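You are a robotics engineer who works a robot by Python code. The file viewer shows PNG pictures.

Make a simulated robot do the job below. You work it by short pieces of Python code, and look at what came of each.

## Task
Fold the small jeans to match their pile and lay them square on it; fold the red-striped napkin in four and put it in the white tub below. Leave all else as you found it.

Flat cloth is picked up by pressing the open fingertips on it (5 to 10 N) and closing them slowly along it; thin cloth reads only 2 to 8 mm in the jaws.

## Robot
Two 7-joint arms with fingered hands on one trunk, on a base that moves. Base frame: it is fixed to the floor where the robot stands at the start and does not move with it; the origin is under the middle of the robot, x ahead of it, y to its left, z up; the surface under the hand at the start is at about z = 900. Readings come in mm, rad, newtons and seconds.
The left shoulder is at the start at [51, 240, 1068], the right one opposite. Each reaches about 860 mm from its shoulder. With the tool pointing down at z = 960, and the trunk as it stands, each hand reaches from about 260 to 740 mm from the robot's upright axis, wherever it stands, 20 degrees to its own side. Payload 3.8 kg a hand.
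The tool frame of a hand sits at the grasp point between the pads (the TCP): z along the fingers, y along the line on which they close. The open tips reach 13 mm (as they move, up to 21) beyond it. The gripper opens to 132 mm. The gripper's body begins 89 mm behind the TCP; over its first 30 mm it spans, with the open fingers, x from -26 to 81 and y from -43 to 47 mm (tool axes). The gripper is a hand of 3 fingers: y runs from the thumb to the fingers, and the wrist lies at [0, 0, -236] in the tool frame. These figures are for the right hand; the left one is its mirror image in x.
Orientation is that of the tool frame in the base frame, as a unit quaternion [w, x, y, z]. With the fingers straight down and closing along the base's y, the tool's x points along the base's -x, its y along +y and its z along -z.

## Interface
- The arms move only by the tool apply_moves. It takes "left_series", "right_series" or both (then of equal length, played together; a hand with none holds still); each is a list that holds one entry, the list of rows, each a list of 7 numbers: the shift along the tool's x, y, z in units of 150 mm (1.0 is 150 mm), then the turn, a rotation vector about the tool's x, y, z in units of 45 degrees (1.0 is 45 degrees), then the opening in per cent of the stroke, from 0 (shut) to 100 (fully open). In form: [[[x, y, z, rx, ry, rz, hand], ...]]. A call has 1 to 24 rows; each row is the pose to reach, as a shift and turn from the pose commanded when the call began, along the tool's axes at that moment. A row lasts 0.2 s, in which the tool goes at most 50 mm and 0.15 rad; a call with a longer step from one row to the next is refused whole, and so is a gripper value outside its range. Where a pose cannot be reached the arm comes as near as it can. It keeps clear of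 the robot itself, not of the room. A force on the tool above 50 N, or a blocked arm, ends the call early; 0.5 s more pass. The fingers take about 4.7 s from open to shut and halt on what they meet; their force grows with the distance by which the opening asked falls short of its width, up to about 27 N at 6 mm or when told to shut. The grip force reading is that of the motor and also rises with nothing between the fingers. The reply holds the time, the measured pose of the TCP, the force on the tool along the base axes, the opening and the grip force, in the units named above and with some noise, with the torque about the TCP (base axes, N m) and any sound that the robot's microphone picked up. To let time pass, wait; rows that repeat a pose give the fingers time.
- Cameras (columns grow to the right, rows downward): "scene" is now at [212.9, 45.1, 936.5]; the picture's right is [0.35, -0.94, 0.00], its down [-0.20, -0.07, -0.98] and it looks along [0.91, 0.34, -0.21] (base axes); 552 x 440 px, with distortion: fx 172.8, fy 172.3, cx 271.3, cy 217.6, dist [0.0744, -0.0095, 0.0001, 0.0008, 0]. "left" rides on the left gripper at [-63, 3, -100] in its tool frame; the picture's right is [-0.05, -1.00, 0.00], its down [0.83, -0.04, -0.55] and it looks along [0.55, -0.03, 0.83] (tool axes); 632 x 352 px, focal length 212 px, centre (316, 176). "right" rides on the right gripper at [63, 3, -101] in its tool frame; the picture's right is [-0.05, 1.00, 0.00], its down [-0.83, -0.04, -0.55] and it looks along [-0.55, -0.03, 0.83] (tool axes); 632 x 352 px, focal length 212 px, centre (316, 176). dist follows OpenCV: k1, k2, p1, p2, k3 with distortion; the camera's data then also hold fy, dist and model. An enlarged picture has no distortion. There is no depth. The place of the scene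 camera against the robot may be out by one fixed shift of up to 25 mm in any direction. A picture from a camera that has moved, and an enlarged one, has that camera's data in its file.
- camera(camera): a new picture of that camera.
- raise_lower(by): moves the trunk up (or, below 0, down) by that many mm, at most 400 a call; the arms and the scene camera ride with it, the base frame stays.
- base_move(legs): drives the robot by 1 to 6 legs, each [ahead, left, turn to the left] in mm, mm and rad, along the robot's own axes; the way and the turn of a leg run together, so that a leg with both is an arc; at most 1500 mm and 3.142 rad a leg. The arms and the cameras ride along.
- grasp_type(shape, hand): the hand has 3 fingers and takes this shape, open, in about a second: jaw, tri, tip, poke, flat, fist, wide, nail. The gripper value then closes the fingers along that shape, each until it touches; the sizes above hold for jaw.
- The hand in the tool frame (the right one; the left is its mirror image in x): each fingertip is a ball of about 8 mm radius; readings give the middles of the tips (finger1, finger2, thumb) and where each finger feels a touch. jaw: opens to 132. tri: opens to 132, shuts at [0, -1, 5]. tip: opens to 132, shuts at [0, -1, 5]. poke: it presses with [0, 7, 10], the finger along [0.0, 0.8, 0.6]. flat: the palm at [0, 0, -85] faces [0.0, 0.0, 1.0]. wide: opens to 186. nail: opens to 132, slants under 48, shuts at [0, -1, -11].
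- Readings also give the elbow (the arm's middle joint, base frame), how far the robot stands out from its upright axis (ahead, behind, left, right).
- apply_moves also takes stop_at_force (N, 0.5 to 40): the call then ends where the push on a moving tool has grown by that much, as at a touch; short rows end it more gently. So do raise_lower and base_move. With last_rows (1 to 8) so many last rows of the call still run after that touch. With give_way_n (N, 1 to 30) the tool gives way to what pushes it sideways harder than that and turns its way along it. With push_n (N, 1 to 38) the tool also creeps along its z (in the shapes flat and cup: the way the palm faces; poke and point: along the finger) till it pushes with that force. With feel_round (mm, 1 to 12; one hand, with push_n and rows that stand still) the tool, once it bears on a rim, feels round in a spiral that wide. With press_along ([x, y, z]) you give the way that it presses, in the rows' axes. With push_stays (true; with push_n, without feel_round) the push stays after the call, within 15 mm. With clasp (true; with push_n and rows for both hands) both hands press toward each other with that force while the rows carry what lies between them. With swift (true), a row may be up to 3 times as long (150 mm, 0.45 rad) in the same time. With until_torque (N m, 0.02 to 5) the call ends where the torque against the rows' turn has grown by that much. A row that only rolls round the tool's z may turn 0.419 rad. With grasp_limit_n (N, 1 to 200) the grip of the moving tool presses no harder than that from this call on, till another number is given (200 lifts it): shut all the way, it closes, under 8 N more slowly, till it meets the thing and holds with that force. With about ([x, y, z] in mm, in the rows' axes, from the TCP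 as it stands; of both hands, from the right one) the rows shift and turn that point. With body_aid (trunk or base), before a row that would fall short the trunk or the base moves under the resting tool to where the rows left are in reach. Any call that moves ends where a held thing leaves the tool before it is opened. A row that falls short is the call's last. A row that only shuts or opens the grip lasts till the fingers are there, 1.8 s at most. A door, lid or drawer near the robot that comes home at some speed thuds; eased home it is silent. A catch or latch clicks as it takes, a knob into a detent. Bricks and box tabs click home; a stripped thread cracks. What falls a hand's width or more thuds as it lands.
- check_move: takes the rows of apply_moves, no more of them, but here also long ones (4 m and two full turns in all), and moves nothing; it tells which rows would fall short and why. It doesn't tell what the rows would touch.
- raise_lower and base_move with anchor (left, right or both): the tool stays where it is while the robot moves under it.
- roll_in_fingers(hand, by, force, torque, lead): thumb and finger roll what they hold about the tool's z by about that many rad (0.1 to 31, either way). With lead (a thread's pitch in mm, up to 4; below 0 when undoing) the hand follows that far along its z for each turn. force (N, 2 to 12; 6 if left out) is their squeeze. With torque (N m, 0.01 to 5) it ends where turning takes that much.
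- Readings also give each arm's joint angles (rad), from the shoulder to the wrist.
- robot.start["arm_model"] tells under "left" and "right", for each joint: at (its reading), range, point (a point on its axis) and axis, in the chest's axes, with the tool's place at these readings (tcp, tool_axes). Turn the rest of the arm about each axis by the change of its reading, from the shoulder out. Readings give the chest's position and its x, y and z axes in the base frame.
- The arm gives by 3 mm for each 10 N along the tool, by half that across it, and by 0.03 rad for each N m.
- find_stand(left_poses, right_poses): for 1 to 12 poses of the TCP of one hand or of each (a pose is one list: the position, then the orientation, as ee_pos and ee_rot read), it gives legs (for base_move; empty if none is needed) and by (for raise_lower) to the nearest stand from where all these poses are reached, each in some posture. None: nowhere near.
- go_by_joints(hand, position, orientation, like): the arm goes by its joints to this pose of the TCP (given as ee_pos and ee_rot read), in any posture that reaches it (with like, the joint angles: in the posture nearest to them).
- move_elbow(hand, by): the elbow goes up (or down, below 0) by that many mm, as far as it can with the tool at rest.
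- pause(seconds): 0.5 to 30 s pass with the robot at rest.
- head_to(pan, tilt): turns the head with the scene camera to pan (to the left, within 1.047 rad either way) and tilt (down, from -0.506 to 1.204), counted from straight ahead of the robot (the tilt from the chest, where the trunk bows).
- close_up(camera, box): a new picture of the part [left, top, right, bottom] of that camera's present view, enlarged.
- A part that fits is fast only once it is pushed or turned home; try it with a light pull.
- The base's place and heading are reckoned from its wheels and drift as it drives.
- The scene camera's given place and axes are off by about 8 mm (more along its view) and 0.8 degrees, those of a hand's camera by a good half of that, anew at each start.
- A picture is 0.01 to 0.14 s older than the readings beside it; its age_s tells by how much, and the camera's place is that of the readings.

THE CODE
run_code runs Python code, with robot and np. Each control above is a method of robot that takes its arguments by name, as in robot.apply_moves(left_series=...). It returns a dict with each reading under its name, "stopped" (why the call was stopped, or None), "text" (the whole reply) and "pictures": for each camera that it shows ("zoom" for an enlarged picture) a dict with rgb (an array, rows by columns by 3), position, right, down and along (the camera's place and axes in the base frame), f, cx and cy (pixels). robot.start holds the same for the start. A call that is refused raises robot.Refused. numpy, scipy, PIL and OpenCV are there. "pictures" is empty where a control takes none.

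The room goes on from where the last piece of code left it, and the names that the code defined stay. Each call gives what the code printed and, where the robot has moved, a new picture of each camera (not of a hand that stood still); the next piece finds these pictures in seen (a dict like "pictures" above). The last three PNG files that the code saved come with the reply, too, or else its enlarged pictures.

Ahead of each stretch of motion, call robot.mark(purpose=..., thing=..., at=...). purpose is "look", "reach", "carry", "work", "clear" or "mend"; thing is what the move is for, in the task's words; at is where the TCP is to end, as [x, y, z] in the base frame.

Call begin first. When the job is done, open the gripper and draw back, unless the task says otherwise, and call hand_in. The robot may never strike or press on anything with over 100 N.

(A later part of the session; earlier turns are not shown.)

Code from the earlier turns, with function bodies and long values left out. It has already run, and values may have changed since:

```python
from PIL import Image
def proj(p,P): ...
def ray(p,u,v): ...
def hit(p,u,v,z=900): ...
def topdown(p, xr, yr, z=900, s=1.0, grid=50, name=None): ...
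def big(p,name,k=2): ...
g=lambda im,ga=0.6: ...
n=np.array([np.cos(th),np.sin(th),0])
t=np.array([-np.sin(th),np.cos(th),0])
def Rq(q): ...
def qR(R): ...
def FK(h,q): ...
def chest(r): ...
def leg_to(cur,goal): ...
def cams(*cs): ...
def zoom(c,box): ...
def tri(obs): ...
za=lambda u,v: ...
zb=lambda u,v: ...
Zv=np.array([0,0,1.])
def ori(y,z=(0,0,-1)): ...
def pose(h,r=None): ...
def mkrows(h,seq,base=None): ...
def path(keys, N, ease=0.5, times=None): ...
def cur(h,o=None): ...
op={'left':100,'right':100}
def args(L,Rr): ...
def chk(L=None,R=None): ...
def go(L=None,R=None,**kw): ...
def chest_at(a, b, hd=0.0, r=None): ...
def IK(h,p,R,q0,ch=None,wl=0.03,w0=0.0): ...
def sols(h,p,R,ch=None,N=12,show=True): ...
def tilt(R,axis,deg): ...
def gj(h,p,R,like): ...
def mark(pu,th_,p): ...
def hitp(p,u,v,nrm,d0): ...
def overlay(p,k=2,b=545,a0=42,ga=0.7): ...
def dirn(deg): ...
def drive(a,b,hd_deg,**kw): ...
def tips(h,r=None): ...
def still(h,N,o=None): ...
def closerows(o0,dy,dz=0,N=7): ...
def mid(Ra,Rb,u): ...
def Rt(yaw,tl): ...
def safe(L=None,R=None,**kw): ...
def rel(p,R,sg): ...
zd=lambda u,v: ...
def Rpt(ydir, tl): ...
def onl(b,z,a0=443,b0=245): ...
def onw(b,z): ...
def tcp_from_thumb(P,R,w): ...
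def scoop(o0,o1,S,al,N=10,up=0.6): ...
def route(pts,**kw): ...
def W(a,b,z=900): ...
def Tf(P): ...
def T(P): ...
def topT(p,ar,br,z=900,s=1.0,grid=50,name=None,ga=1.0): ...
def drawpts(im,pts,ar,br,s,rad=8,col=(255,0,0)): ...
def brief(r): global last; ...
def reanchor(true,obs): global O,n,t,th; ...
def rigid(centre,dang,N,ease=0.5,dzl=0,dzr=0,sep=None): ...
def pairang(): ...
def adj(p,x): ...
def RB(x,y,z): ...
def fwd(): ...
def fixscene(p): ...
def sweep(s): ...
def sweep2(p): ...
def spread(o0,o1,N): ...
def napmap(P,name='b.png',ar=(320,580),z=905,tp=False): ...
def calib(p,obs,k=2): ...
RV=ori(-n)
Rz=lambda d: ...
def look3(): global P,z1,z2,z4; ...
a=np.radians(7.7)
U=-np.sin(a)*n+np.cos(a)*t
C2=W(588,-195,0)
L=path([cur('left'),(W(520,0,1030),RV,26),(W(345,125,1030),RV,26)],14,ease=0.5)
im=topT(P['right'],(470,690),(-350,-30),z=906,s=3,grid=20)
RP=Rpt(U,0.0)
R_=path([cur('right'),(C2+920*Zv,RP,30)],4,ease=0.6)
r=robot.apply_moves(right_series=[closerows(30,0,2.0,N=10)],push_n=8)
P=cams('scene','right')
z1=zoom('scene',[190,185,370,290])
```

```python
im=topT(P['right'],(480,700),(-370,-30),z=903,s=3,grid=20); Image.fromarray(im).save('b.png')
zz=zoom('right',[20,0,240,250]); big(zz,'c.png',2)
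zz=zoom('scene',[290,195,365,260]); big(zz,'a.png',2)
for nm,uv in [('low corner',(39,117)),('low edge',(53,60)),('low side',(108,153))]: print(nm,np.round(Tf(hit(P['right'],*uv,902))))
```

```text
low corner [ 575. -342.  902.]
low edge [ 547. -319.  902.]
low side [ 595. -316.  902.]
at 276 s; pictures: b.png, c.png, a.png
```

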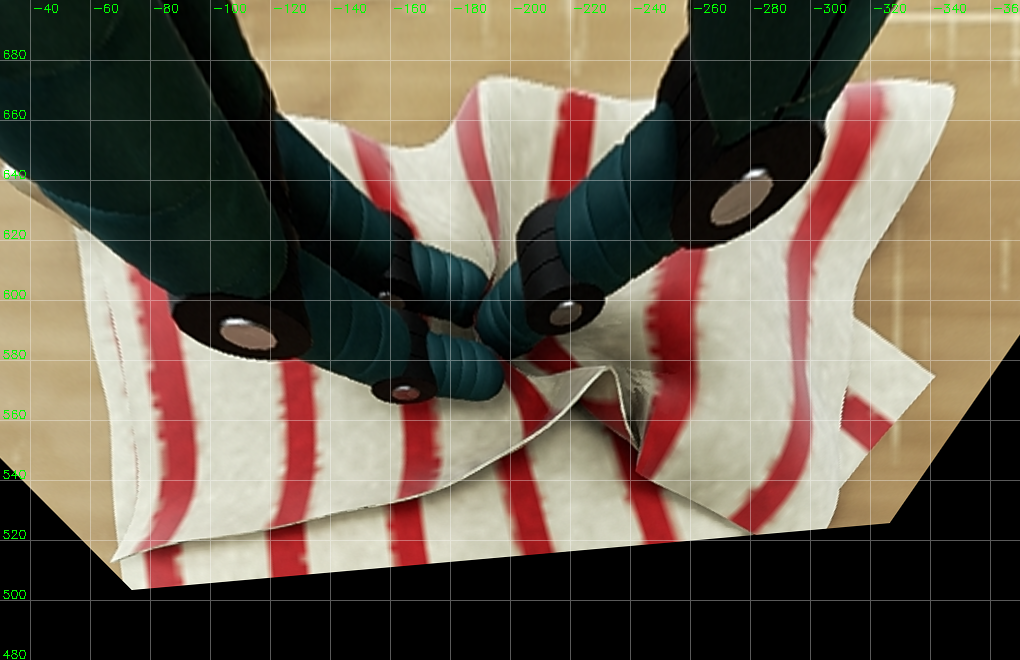

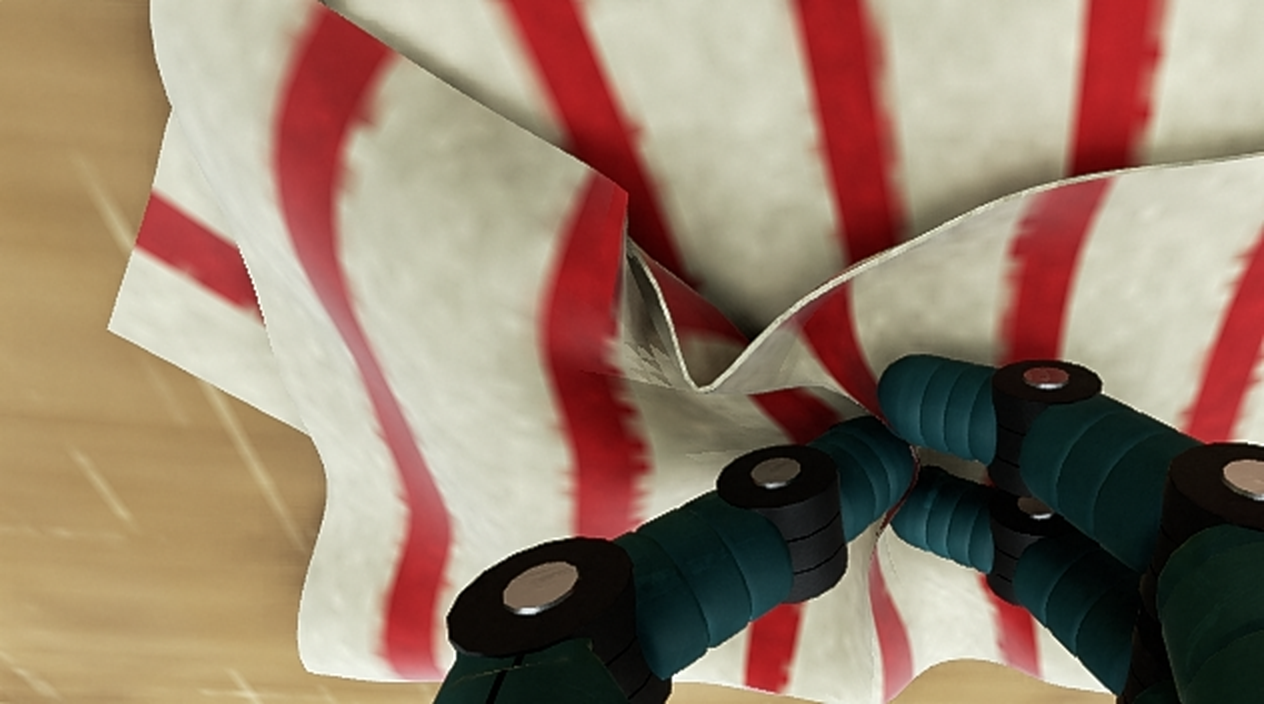

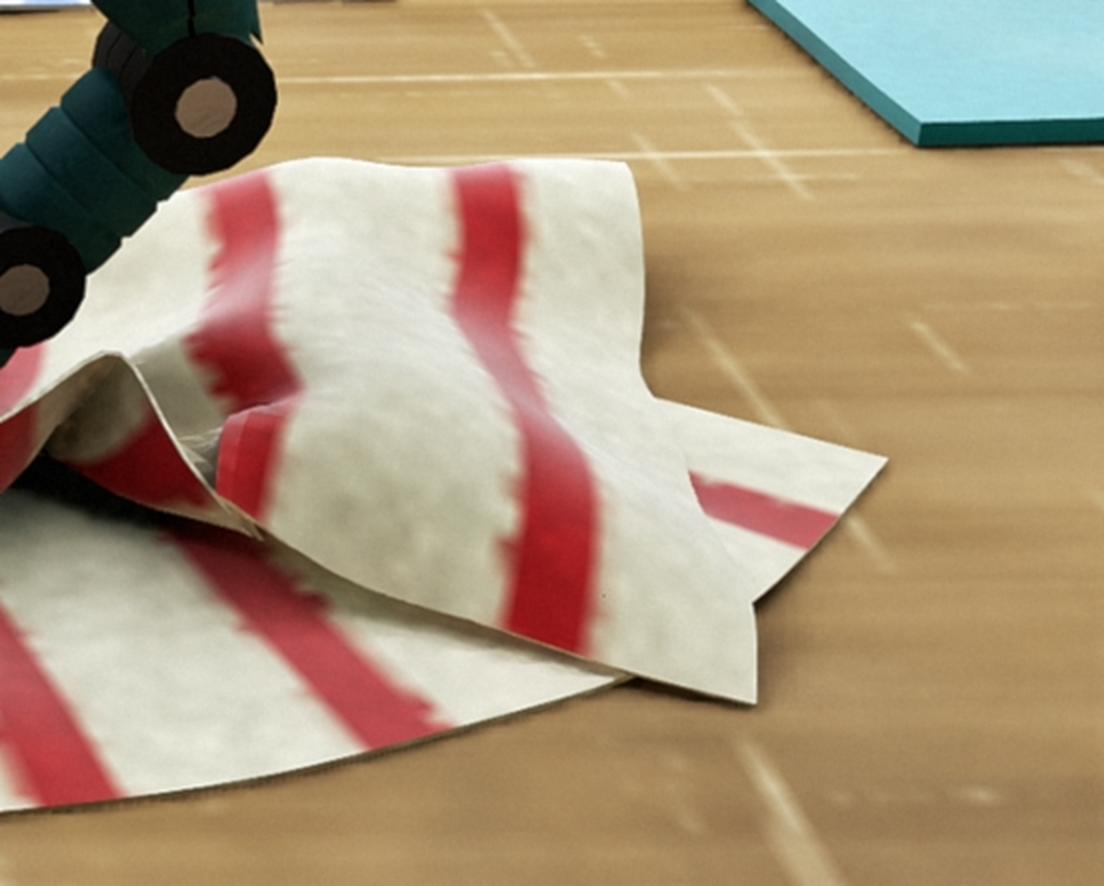

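```python
mark('mend','red-striped napkin',W(571,-290,930))
N=6
rows=[[0,10*k/N/150,-2.0*k/N/150,0,0,0,18*k/N] for k in range(1,N+1)]
r=robot.apply_moves(right_series=[rows],push_n=7); op['right']=18; brief(r)
p0,R0=pose('right')
RT=Rpt(U,20)
thumb=np.array([0,-28,4.5])
def tcp_for_thumb(p,R): return p-R@thumb
goal=tcp_for_thumb(W(572,-328,932),RT)
R_=path([cur('right'),(p0+22*Zv,R0,22),(W(580,-240,962),mid(R0,RT,0.6),30),(goal,RT,30)],10,ease=0.4,times=[0,2,5,8])
r=safe(None,R_)
P=cams('scene','right')
im=topT(P['right'],(490,690),(-390,-150),z=903,s=4,grid=20); Image.fromarray(drawpts(im,tips('right'),(490,690),(-390,-150),4,col=(0,0,255))).save('b.png')
z1=zoom('scene',[190,175,390,290]); big(z1,'a.png',2)
print([np.round(Tf(x),1) for x in tips('right')])
```

```text
t=277.5 stopped=None base T[  71. -173.] hd=-0.8 trunk=[-480.0, 1.0] out=[560.0, 280.0, 610.0, 300.0]
 left: T[ 345.2  124.3 1029.4] F[-0.2, 0.1, -0.1] w=33.9 gf=0.0 q=[1.433, 1.799, -1.089, 2.471, -1.255, 1.461, 1.03]
 right: T[ 587.2 -184.9  914.3] F[0.5, 0.0, 4.0] w=28.1 gf=26.6 q=[2.059, 0.38, -2.145, 1.23, -0.822, 0.981, 2.32]
t=280.0 stopped=None base T[  71. -173.] hd=-0.8 trunk=[-480.0, 1.0] out=[560.0, 280.0, 610.0, 450.0]
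 left: T[ 345.5  124.3 1029.6] F[-0.1, -0.1, -0.1] w=33.9 gf=0.1 q=[1.433, 1.801, -1.087, 2.473, -1.255, 1.461, 1.03]
 right: T[ 568.4 -303.9  943.4] F[0.3, 0.0, 0.0] w=40.2 gf=0.0 q=[1.955, 0.935, -2.049, 1.557, -0.759, 0.862, 1.995]
[array([ 553.2, -278.7,  947. ]), array([ 576.6, -275.4,  947. ]), array([ 572.3, -328.6,  930.5])]
at 280 s; pictures: scene, right, b.png, a.png
```

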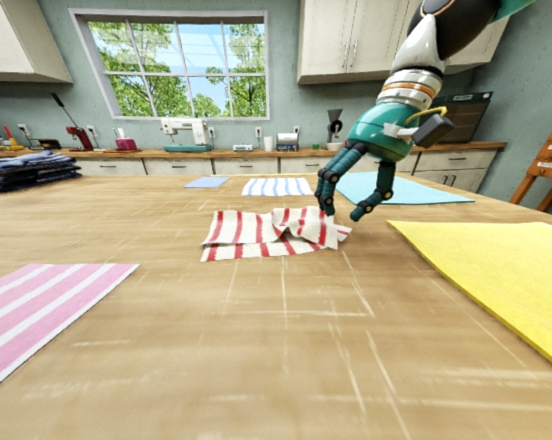

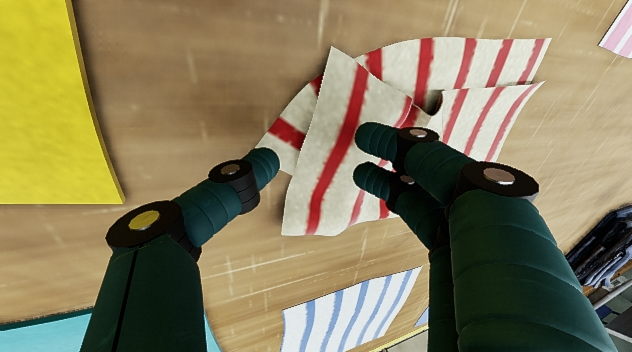

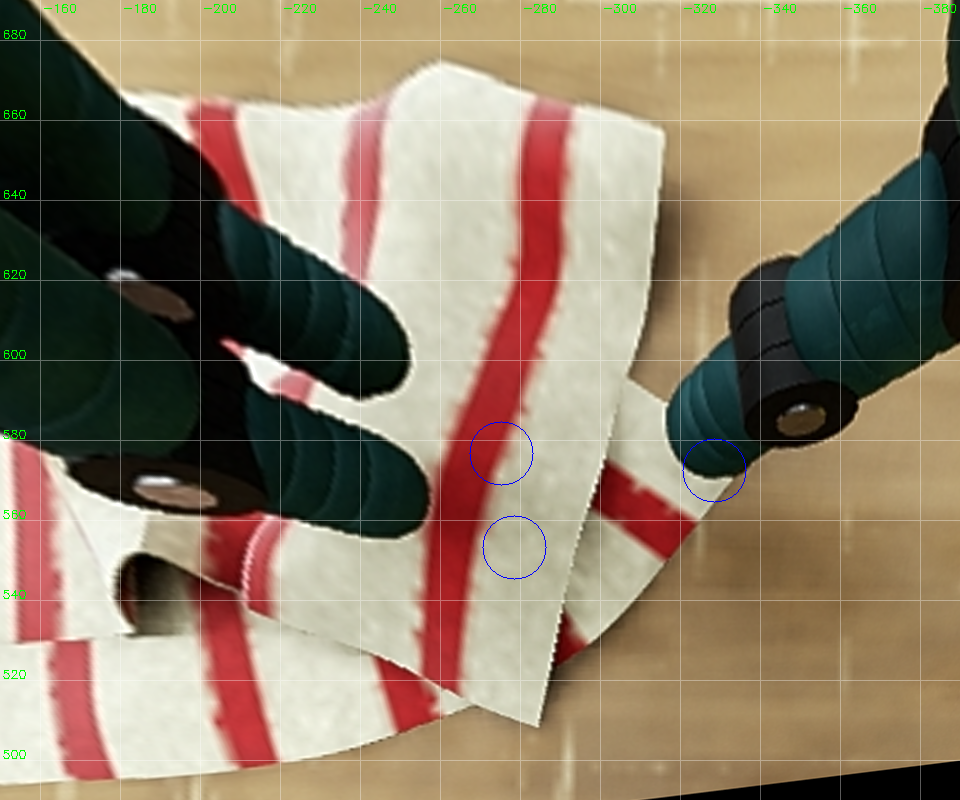

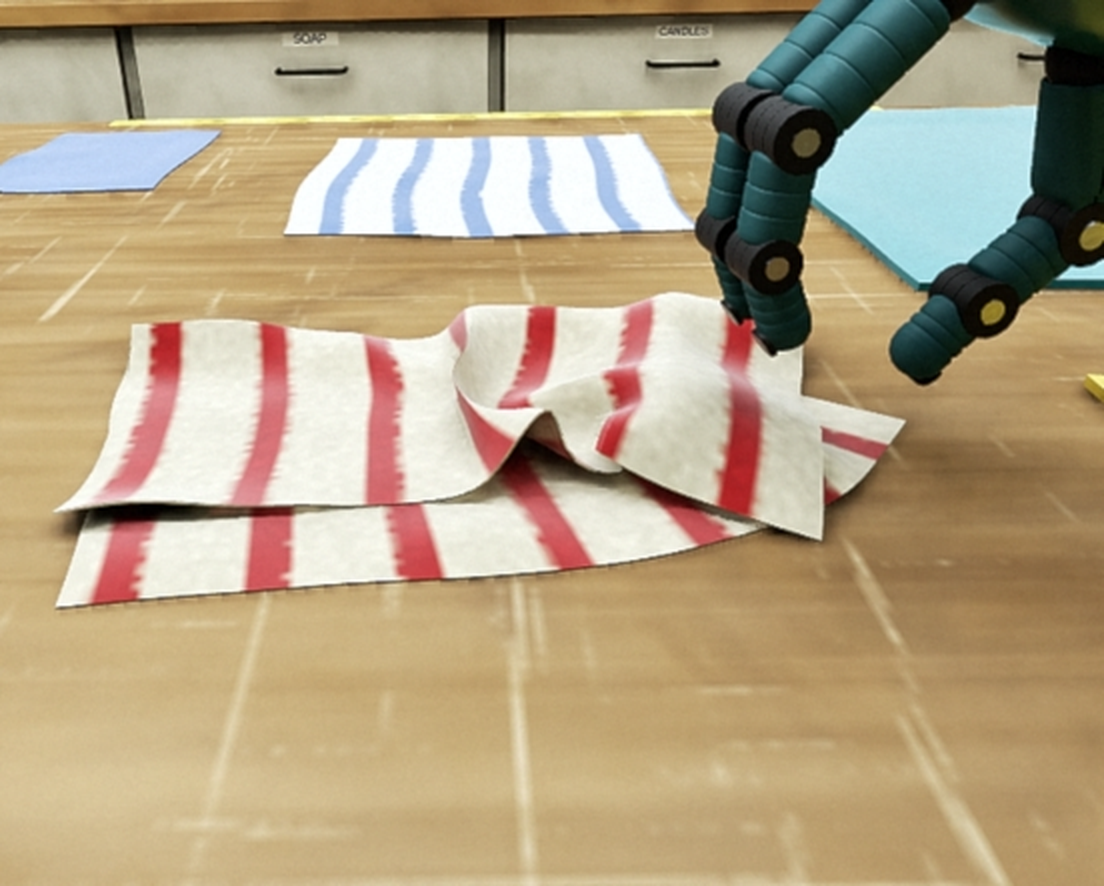

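```python
RT=Rpt(U,25)
thumb=np.array([0,-35,4.3])
R_=path([cur('right'),(tcp_for_thumb(W(570,-321,913),RT),RT,40)],5,ease=0.6)
mark('mend','red-striped napkin',tcp_for_thumb(W(526,-340,910),RT))
r=safe(None,R_)
def pa(h): return [float(x) for x in pose(h)[1].T@(-Zv)]
r=robot.apply_moves(right_series=[still('right',3)],push_n=4,press_along=pa('right')); brief(r)
print([np.round(Tf(x),1) for x in tips('right')])
def dragrows(h,d,N,o=None):
    R=pose(h)[1]; v=R.T@d/150
    u=np.arange(1,N+1)/N; u=0.5*u+0.5*(3*u*u-2*u**3)
    return [[*[float(x) for x in v*k],0,0,0,op[h] if o is None else o] for k in u]
if r['right_ft_force'][2]>2:
    r=robot.apply_moves(right_series=[dragrows('right',-44*n-19*t,8)],push_n=4,press_along=pa('right')); brief(r)
print([np.round(Tf(x),1) for x in tips('right')])
P=cams('scene','right')
im=topT(P['right'],(490,690),(-390,-150),z=903,s=4,grid=20); Image.fromarray(drawpts(im,tips('right'),(490,690),(-390,-150),4,col=(0,0,255))).save('b.png')
z1=zoom('scene',[190,175,410,300]); big(z1,'a.png',2)
```

```text
t=281.5 stopped=None base T[  71. -173.] hd=-0.8 trunk=[-480.0, 1.0] out=[560.0, 280.0, 610.0, 460.0]
 left: T[ 345.4  124.4 1029.5] F[0.1, -0.1, -0.2] w=33.9 gf=0.1 q=[1.433, 1.799, -1.087, 2.473, -1.255, 1.461, 1.03]
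 right: T[ 565.6 -291.3  931.1] F[0.3, -0.3, -0.2] w=53.4 gf=0.1 q=[1.876, 0.946, -1.995, 1.543, -0.71, 0.831, 1.93]
t=282.6 stopped=None base T[  71. -173.] hd=-0.8 trunk=[-480.0, 1.0] out=[560.0, 280.0, 610.0, 460.0]
 left: T[ 345.3  124.3 1029.3] F[-0.1, 0.0, -0.2] w=33.9 gf=0.1 q=[1.431, 1.799, -1.089, 2.471, -1.257, 1.461, 1.03]
 right: T[ 566.2 -291.7  928. ] F[0.5, -1.1, 4.3] w=51.5 gf=0.1 q=[1.873, 0.942, -1.998, 1.539, -0.714, 0.826, 1.929]
[array([ 549.8, -260.9,  937.8]), array([ 573.6, -257.3,  937.5]), array([ 570. , -320.3,  910.5])]
t=284.5 stopped=None base T[  71. -173.] hd=-0.8 trunk=[-480.0, 1.0] out=[520.0, 280.0, 610.0, 490.0]
 left: T[ 345.4  124.4 1029.3] F[-0.1, 0.0, -0.1] w=33.9 gf=0.2 q=[1.433, 1.799, -1.089, 2.471, -1.255, 1.461, 1.03]
 right: T[ 523.  -309.7  929.4] F[0.5, 0.9, 3.4] w=52.6 gf=0.1 q=[1.922, 1.059, -2.056, 1.752, -0.777, 0.74, 1.988]
[array([ 506.5, -279. ,  939.1]), array([ 530.3, -275.3,  939. ]), array([ 527.1, -340.5,  910.7])]
at 285 s; pictures: scene, right, b.png, a.png
```

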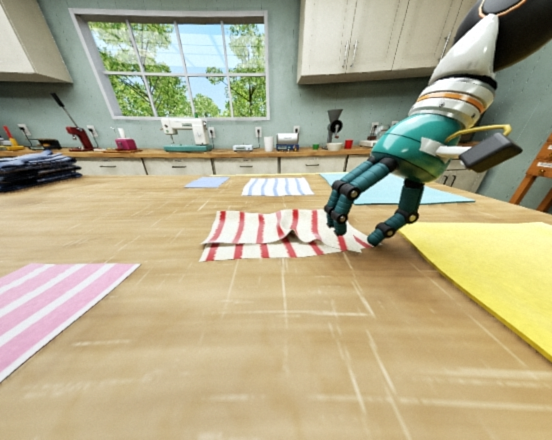

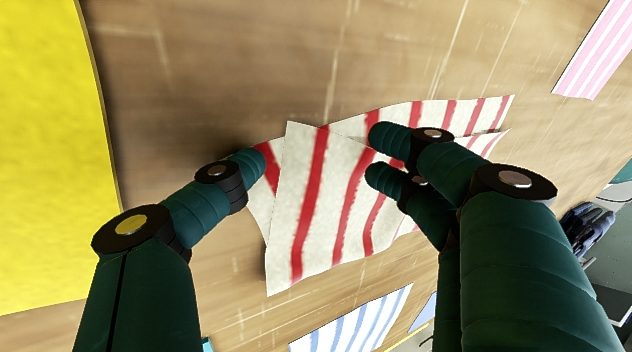

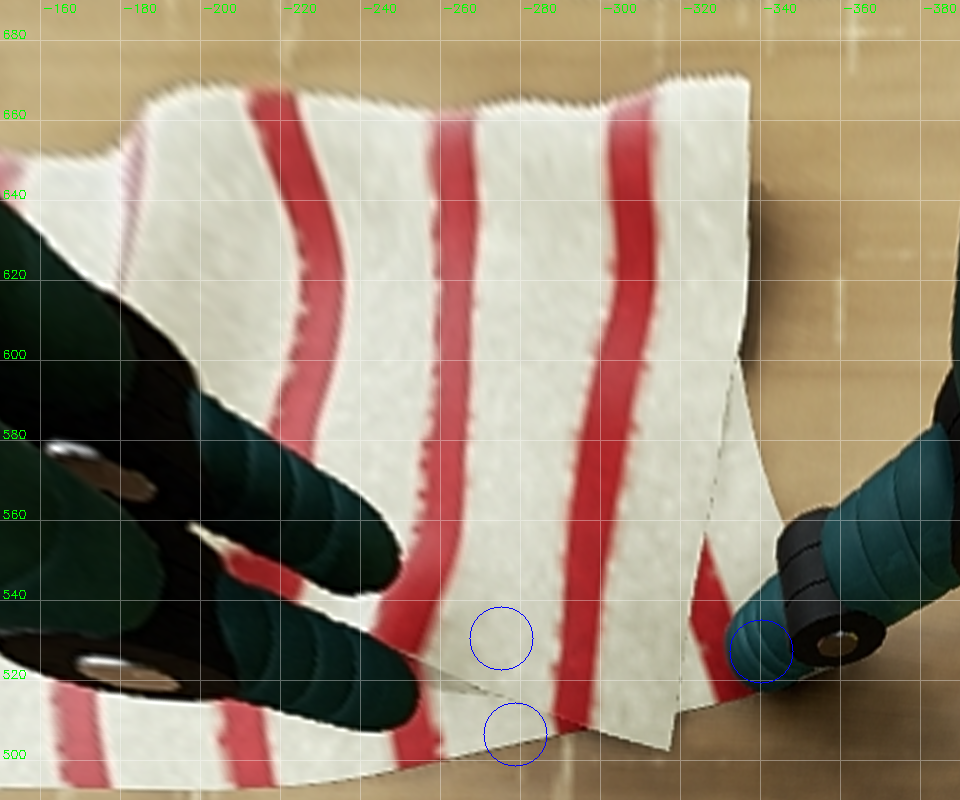

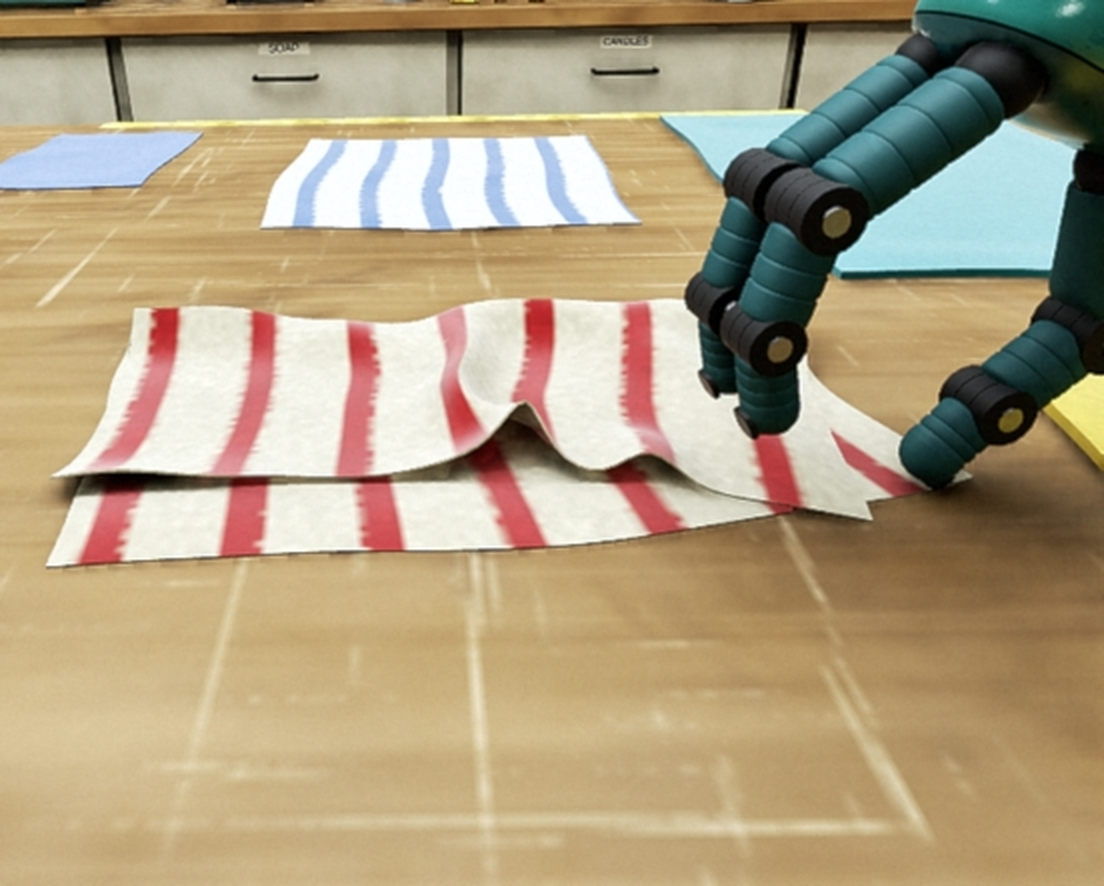

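```python
r=robot.apply_moves(right_series=[dragrows('right',-8*n+1*t,2)],push_n=4,press_along=pa('right')); brief(r)
p0,R0=pose('right')
g1=tcp_for_thumb(W(524,-304,914),RT)
R_=path([cur('right'),(p0+14*Zv,RT,40),(g1+16*Zv,RT,40),(g1,RT,40)],7,ease=0.3,times=[0,2,5,7])
mark('mend','red-striped napkin',tcp_for_thumb(W(547,-338,911),RT))
r=safe(None,R_)
r=robot.apply_moves(right_series=[still('right',2)],push_n=3,press_along=pa('right')); brief(r)
P=cams('scene','right')
im=topT(P['right'],(490,690),(-390,-150),z=903,s=4,grid=20); Image.fromarray(drawpts(im,tips('right'),(490,690),(-390,-150),4,col=(0,0,255))).save('b.png')
z1=zoom('scene',[190,175,410,300]); big(z1,'a.png',2)
```

```text
t=285.5 stopped=None base T[  71. -173.] hd=-0.8 trunk=[-480.0, 1.0] out=[510.0, 280.0, 610.0, 490.0]
 left: T[ 345.3  124.6 1029.5] F[-0.1, 0.1, -0.2] w=33.9 gf=0.1 q=[1.433, 1.801, -1.089, 2.471, -1.255, 1.461, 1.028]
 right: T[ 515.3 -309.   929.1] F[1.5, 0.2, 5.2] w=53.8 gf=0.1 q=[1.934, 1.07, -2.068, 1.789, -0.791, 0.721, 2.007]
t=287.4 stopped=None base T[  71. -173.] hd=-0.8 trunk=[-480.0, 1.0] out=[510.0, 280.0, 610.0, 460.0]
 left: T[ 345.4  124.5 1029.7] F[0.1, -0.1, -0.2] w=33.9 gf=0.1 q=[1.433, 1.801, -1.087, 2.473, -1.255, 1.461, 1.028]
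 right: T[ 518.5 -274.2  931.1] F[0.1, -0.3, -0.1] w=52.6 gf=0.0 q=[1.95, 0.986, -2.056, 1.768, -0.784, 0.693, 2.079]
t=288.1 stopped=None base T[  71. -173.] hd=-0.8 trunk=[-480.0, 1.0] out=[510.0, 280.0, 610.0, 460.0]
 left: T[ 345.2  124.5 1029.7] F[0.2, 0.0, -0.3] w=33.9 gf=0.0 q=[1.433, 1.801, -1.089, 2.471, -1.255, 1.461, 1.028]
 right: T[ 519.  -274.3  929.5] F[0.2, -1.0, 3.4] w=52.3 gf=0.1 q=[1.948, 0.983, -2.058, 1.765, -0.785, 0.691, 2.08]
at 288 s; pictures: scene, right, b.png, a.png
```

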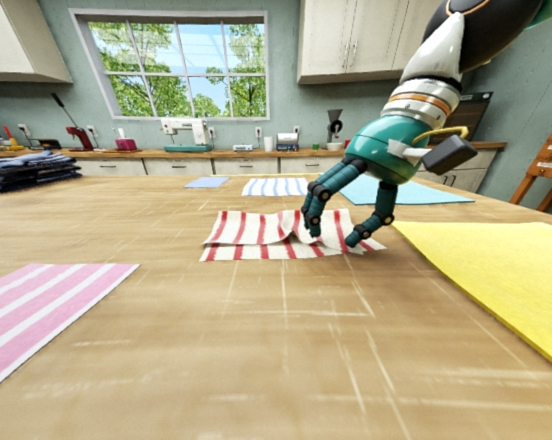

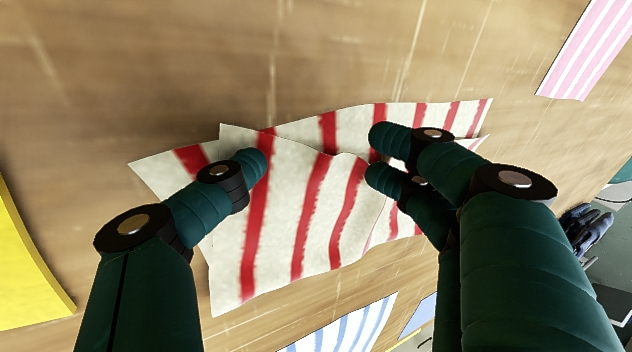

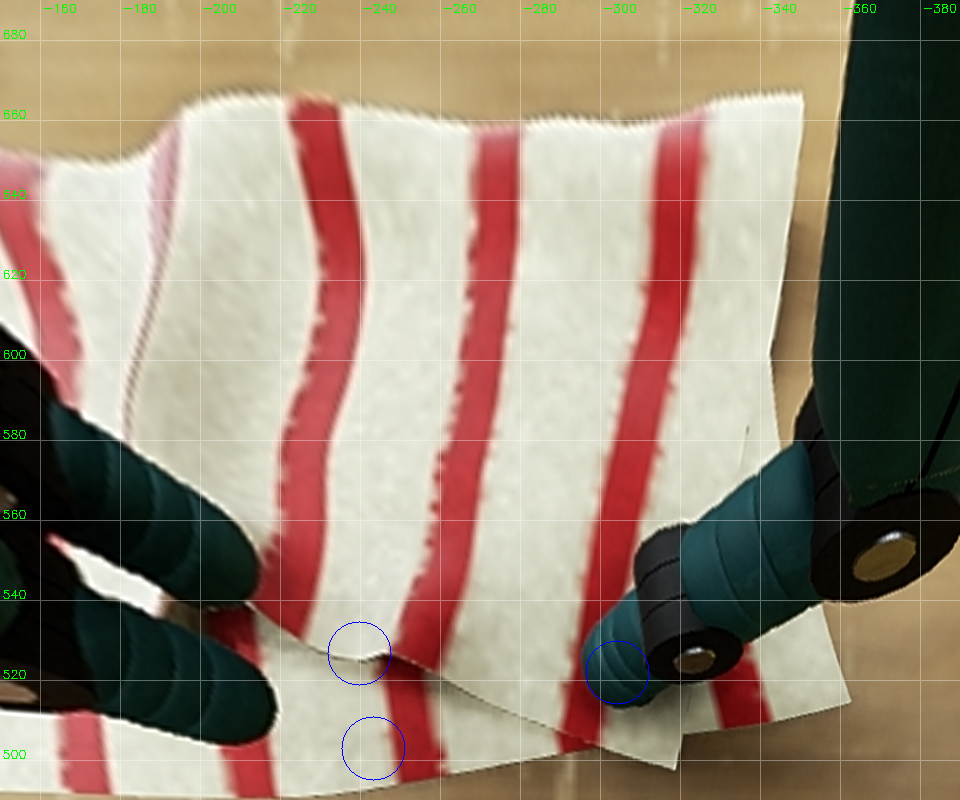

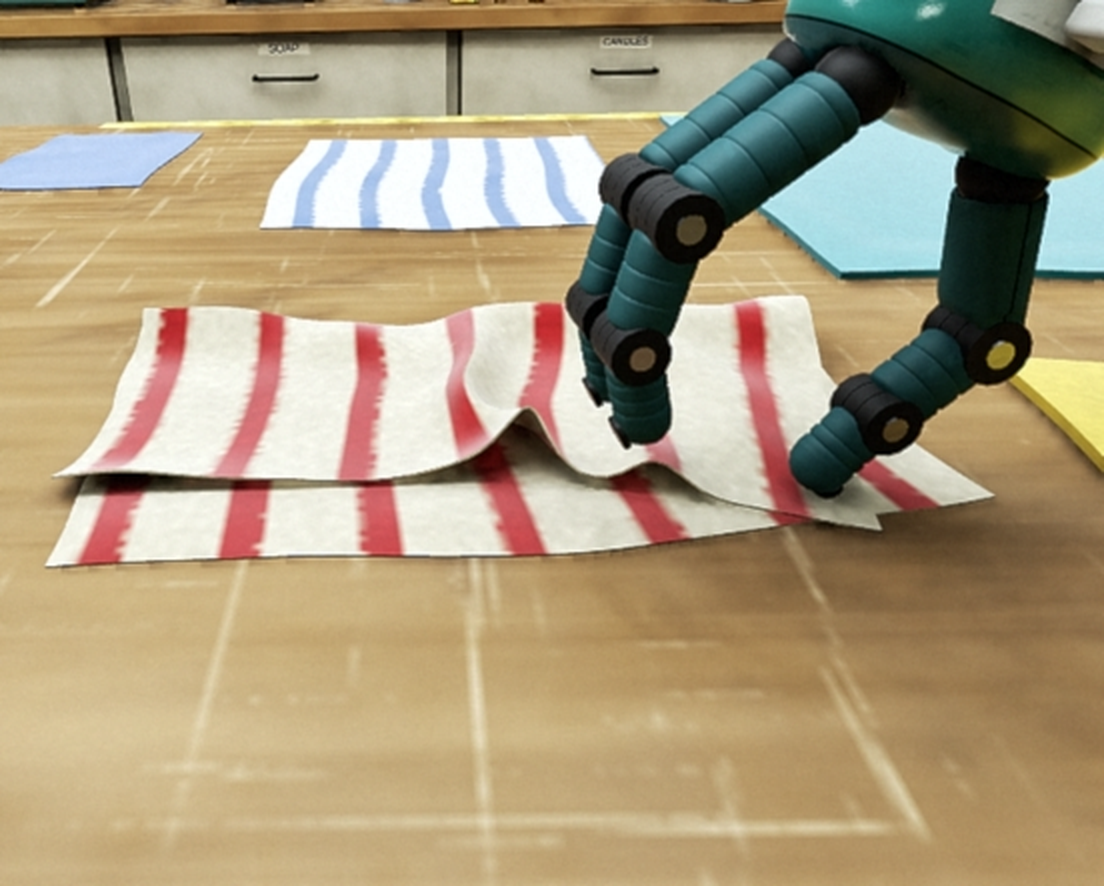

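```python
r=robot.apply_moves(right_series=[dragrows('right',9*n-19*t,4)],push_n=3,press_along=pa('right')); brief(r)
P=cams('scene','right')
im=topT(P['right'],(490,690),(-390,-150),z=903,s=4,grid=20); Image.fromarray(drawpts(im,tips('right'),(490,690),(-390,-150),4,col=(0,0,255))).save('b.png')
z1=zoom('scene',[190,175,410,300]); big(z1,'a.png',2)
```

```text
t=289.4 stopped=None base T[  71. -173.] hd=-0.8 trunk=[-480.0, 1.0] out=[520.0, 280.0, 610.0, 480.0]
 left: T[ 345.1  124.6 1029.7] F[-0.2, 0.1, -0.2] w=33.9 gf=0.1 q=[1.433, 1.801, -1.087, 2.473, -1.255, 1.461, 1.028]
 right: T[ 527.5 -293.   928.9] F[-0.7, 0.7, 3.4] w=52.3 gf=0.0 q=[1.922, 1.016, -2.046, 1.73, -0.773, 0.731, 2.023]
at 289 s; pictures: scene, right, b.png, a.png
```

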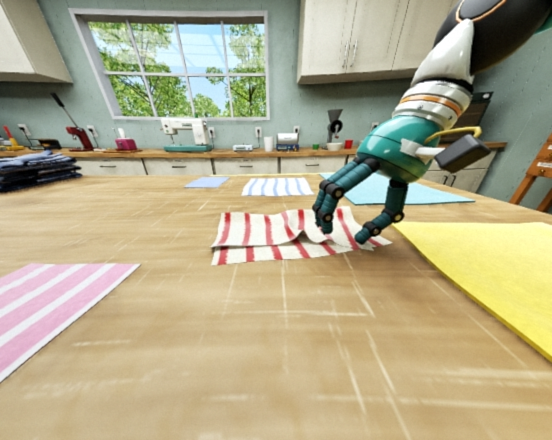

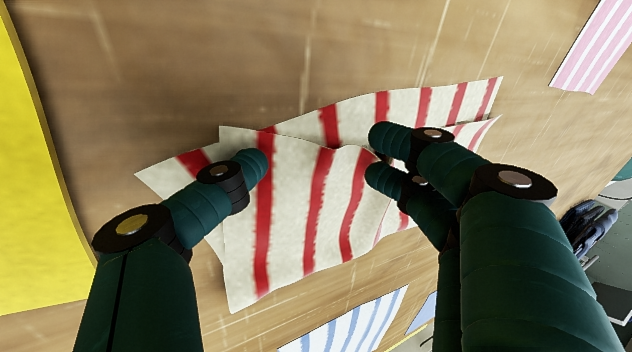

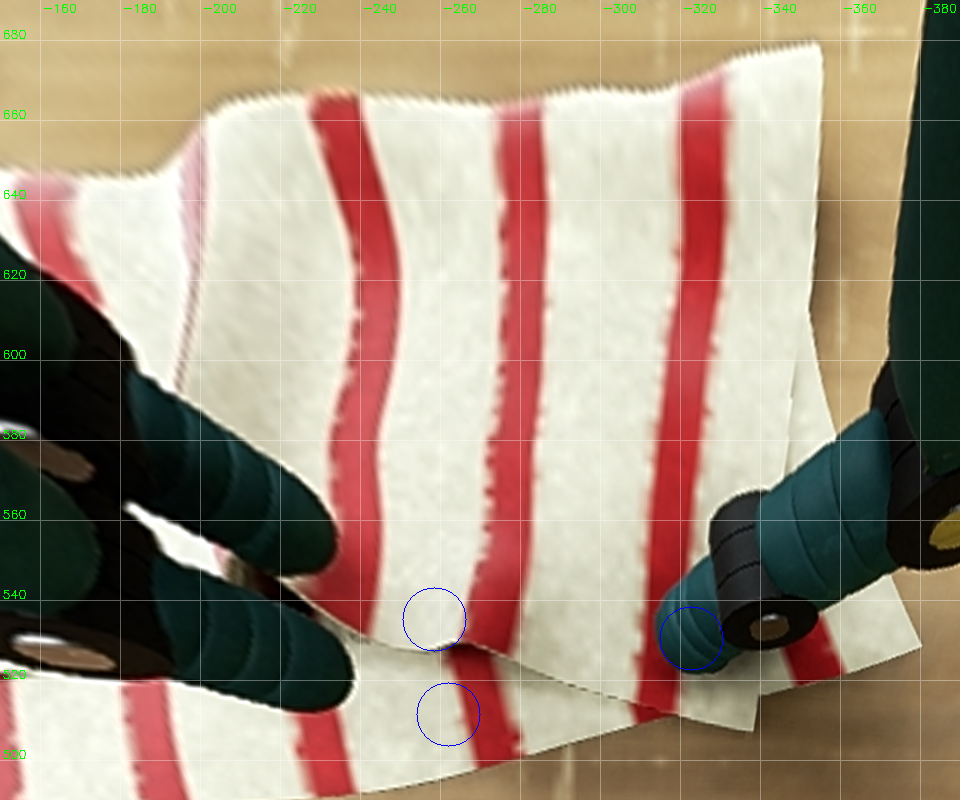

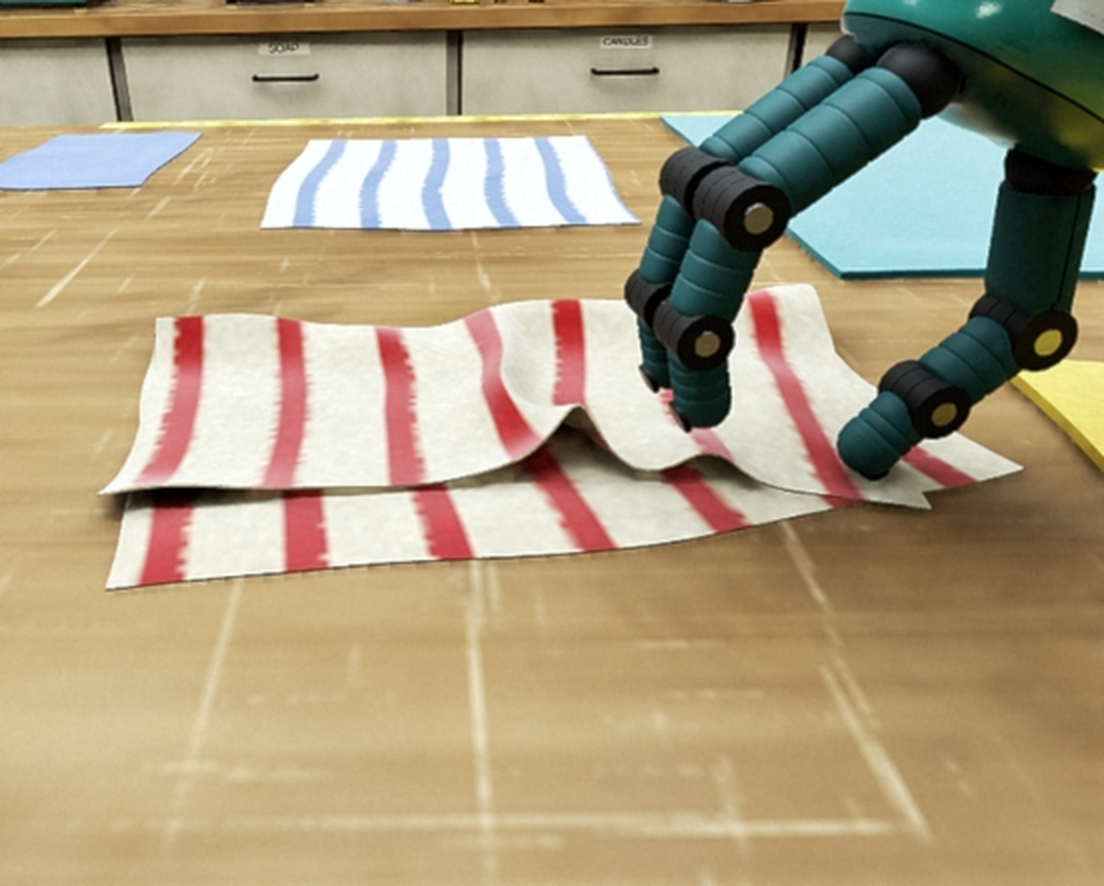

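```python
th0=tips('right')[2].copy(); print(np.round(Tf(th0),1))
D=-0.358*n+0.934*t; D/=np.linalg.norm(D)
RS=Rpt(D,0.0)
p0,R0=pose('right'); keys=[]
N=6
for k in range(1,N+1):
    u=k/N; u=0.5*u+0.5*(3*u*u-2*u**3); Rk=mid(R0,RS,u); o=40+7*u
    keys.append((th0+(1.5+2.0*u)*Zv-Rk@np.array([0,-(o*0.66+8.6),4.3]),Rk,o))
mark('mend','red-striped napkin',keys[-1][0]-20*D)
r=safe(None,keys)
r=robot.apply_moves(right_series=[still('right',3)],push_n=8); brief(r)
print([np.round(Tf(x),1) for x in tips('right')], r['right_moment'])
P=cams('scene','right')
im=topT(P['right'],(460,690),(-400,-150),z=903,s=4,grid=20); Image.fromarray(drawpts(im,tips('right'),(460,690),(-400,-150),4,col=(0,0,255))).save('b.png')
z1=zoom('scene',[190,175,410,300]); big(z1,'a.png',2)
```

```text
[ 530.5 -322.9  910.8]
t=291.0 stopped=None base T[  71. -173.] hd=-0.8 trunk=[-480.0, 1.0] out=[500.0, 280.0, 610.0, 360.0]
 left: T[ 345.4  124.6 1029.7] F[0.1, -0.1, -0.3] w=33.9 gf=0.1 q=[1.433, 1.801, -1.087, 2.473, -1.255, 1.463, 1.03]
 right: T[ 517.  -286.5  916.6] F[0.2, -0.3, -0.2] w=63.2 gf=0.2 q=[2.15, 0.709, -2.229, 1.759, -1.03, 0.808, 2.246]
t=292.0 stopped=None base T[  71. -173.] hd=-0.8 trunk=[-480.0, 1.0] out=[490.0, 280.0, 610.0, 360.0]
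 left: T[ 344.7  124.5 1029.2] F[0.0, 0.0, -0.2] w=33.9 gf=0.0 q=[1.431, 1.799, -1.089, 2.471, -1.257, 1.461, 1.028]
 right: T[ 516.7 -286.2  914.4] F[-0.6, -2.4, 10.5] w=62.8 gf=0.0 q=[2.147, 0.7, -2.232, 1.756, -1.037, 0.803, 2.255]
[array([ 491.4, -254.6,  909.1]), array([ 513.4, -245.2,  909.7]), array([ 531.9, -323.7,  911. ])] [-0.05, -0.07, -0.02]
at 292 s; pictures: scene, right, b.png, a.png
```

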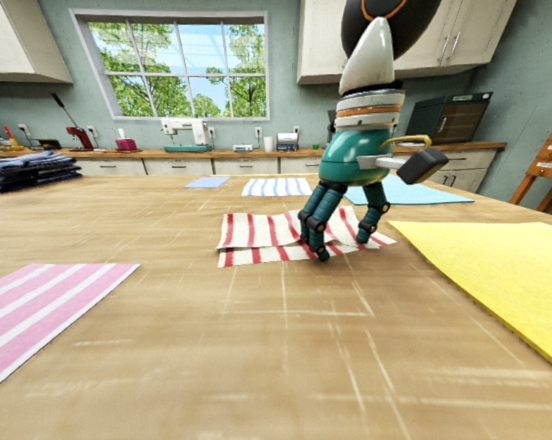

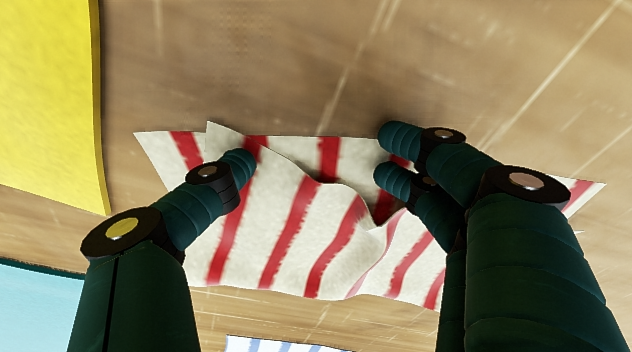

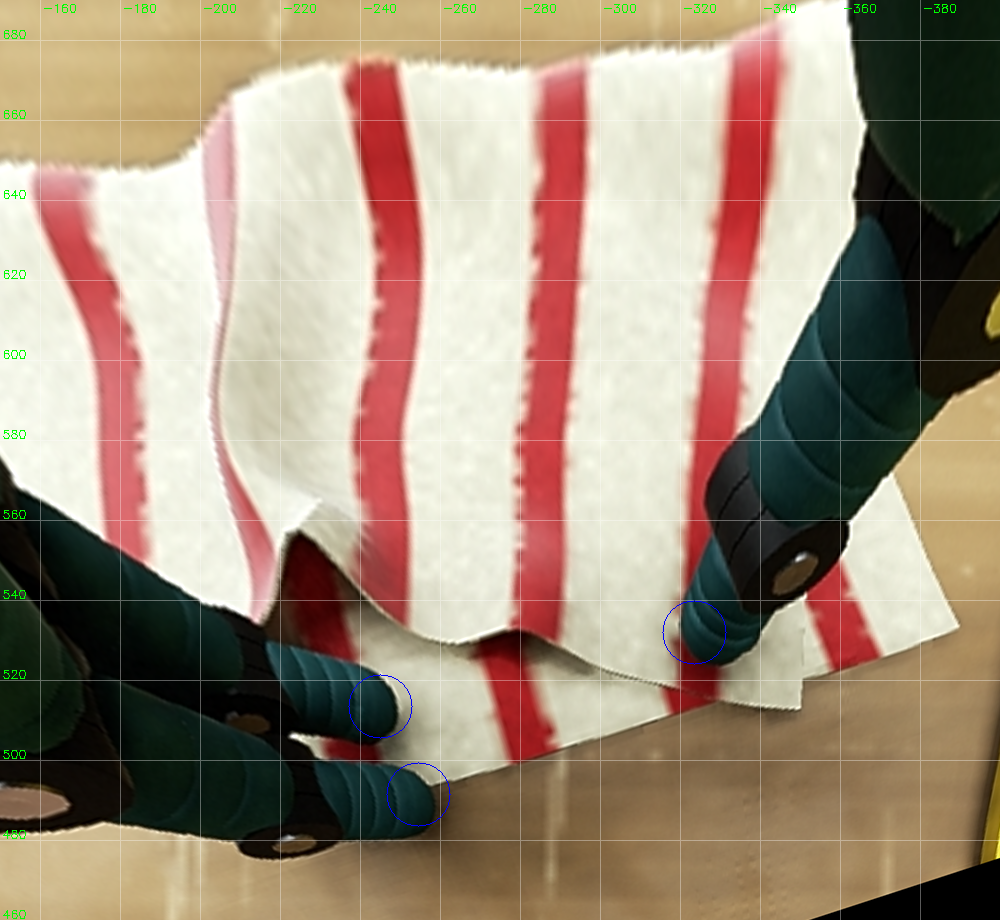

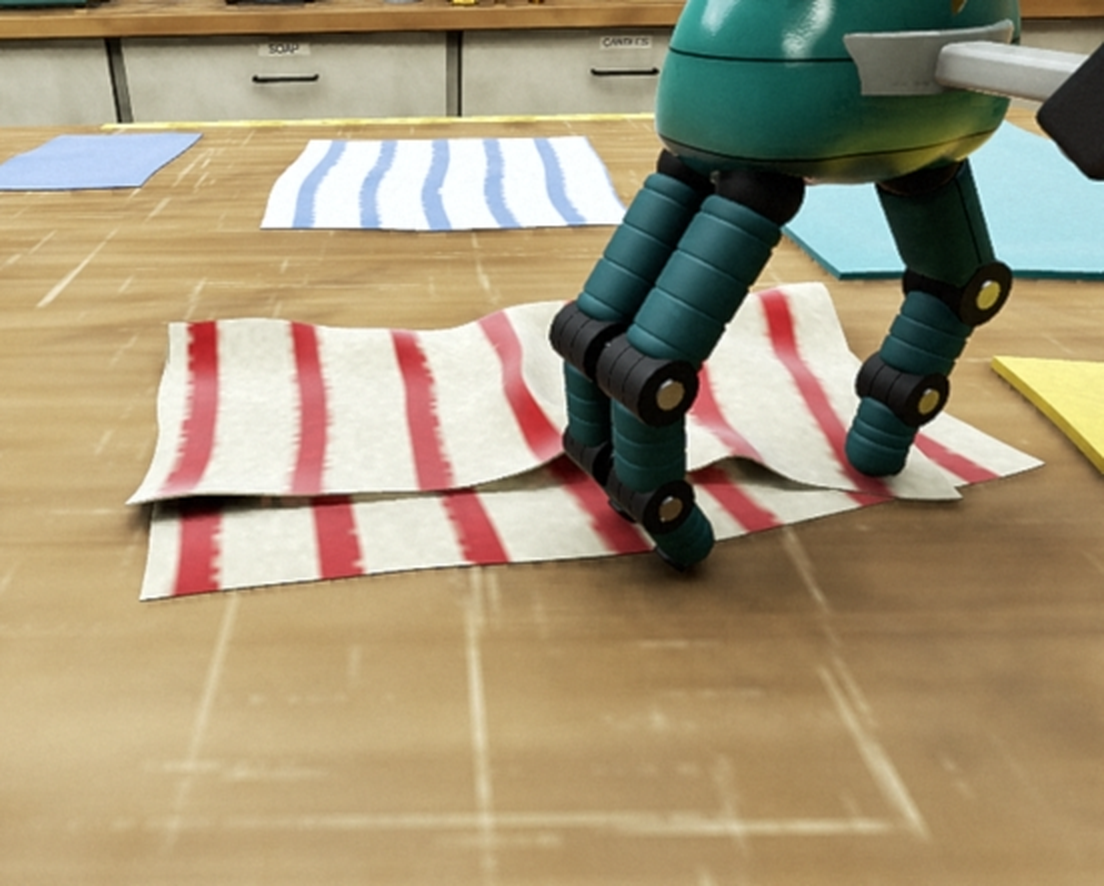

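```python
print('yellow',np.round(Tf(hit(P['right'],108,215,903))))
N=8
rows=[[0,-19.5*k/N/150,0,0,0,0,47+29*k/N] for k in range(1,N+1)]
r=robot.apply_moves(right_series=[rows],push_n=7); op['right']=76; brief(r)
print([np.round(Tf(x),1) for x in tips('right')], r['right_moment'])
P=cams('scene','right')
im=topT(P['right'],(460,690),(-400,-150),z=903,s=4,grid=20); Image.fromarray(drawpts(im,tips('right'),(460,690),(-400,-150),4,col=(0,0,255))).save('b.png')
z1=zoom('scene',[190,175,420,300]); big(z1,'a.png',2)
```

```text
yellow [ 610. -416.  903.]
t=294.1 stopped=None base T[  71. -173.] hd=-0.8 trunk=[-480.0, 1.0] out=[500.0, 280.0, 610.0, 380.0]
 left: T[ 345.   124.9 1029.6] F[0.1, 0.1, -0.2] w=33.9 gf=0.2 q=[1.433, 1.801, -1.087, 2.473, -1.255, 1.461, 1.028]
 right: T[ 523.7 -303.2  912.8] F[-1.0, 0.5, 6.7] w=104.1 gf=6.0 q=[2.131, 0.744, -2.239, 1.747, -1.04, 0.808, 2.206]
[array([ 490.9, -252.3,  908.4]), array([ 513. , -241.7,  907. ]), array([ 547.1, -364.7,  909.9])] [0.03, -0.05, 0.02]
at 294 s; pictures: scene, right, b.png, a.png
```

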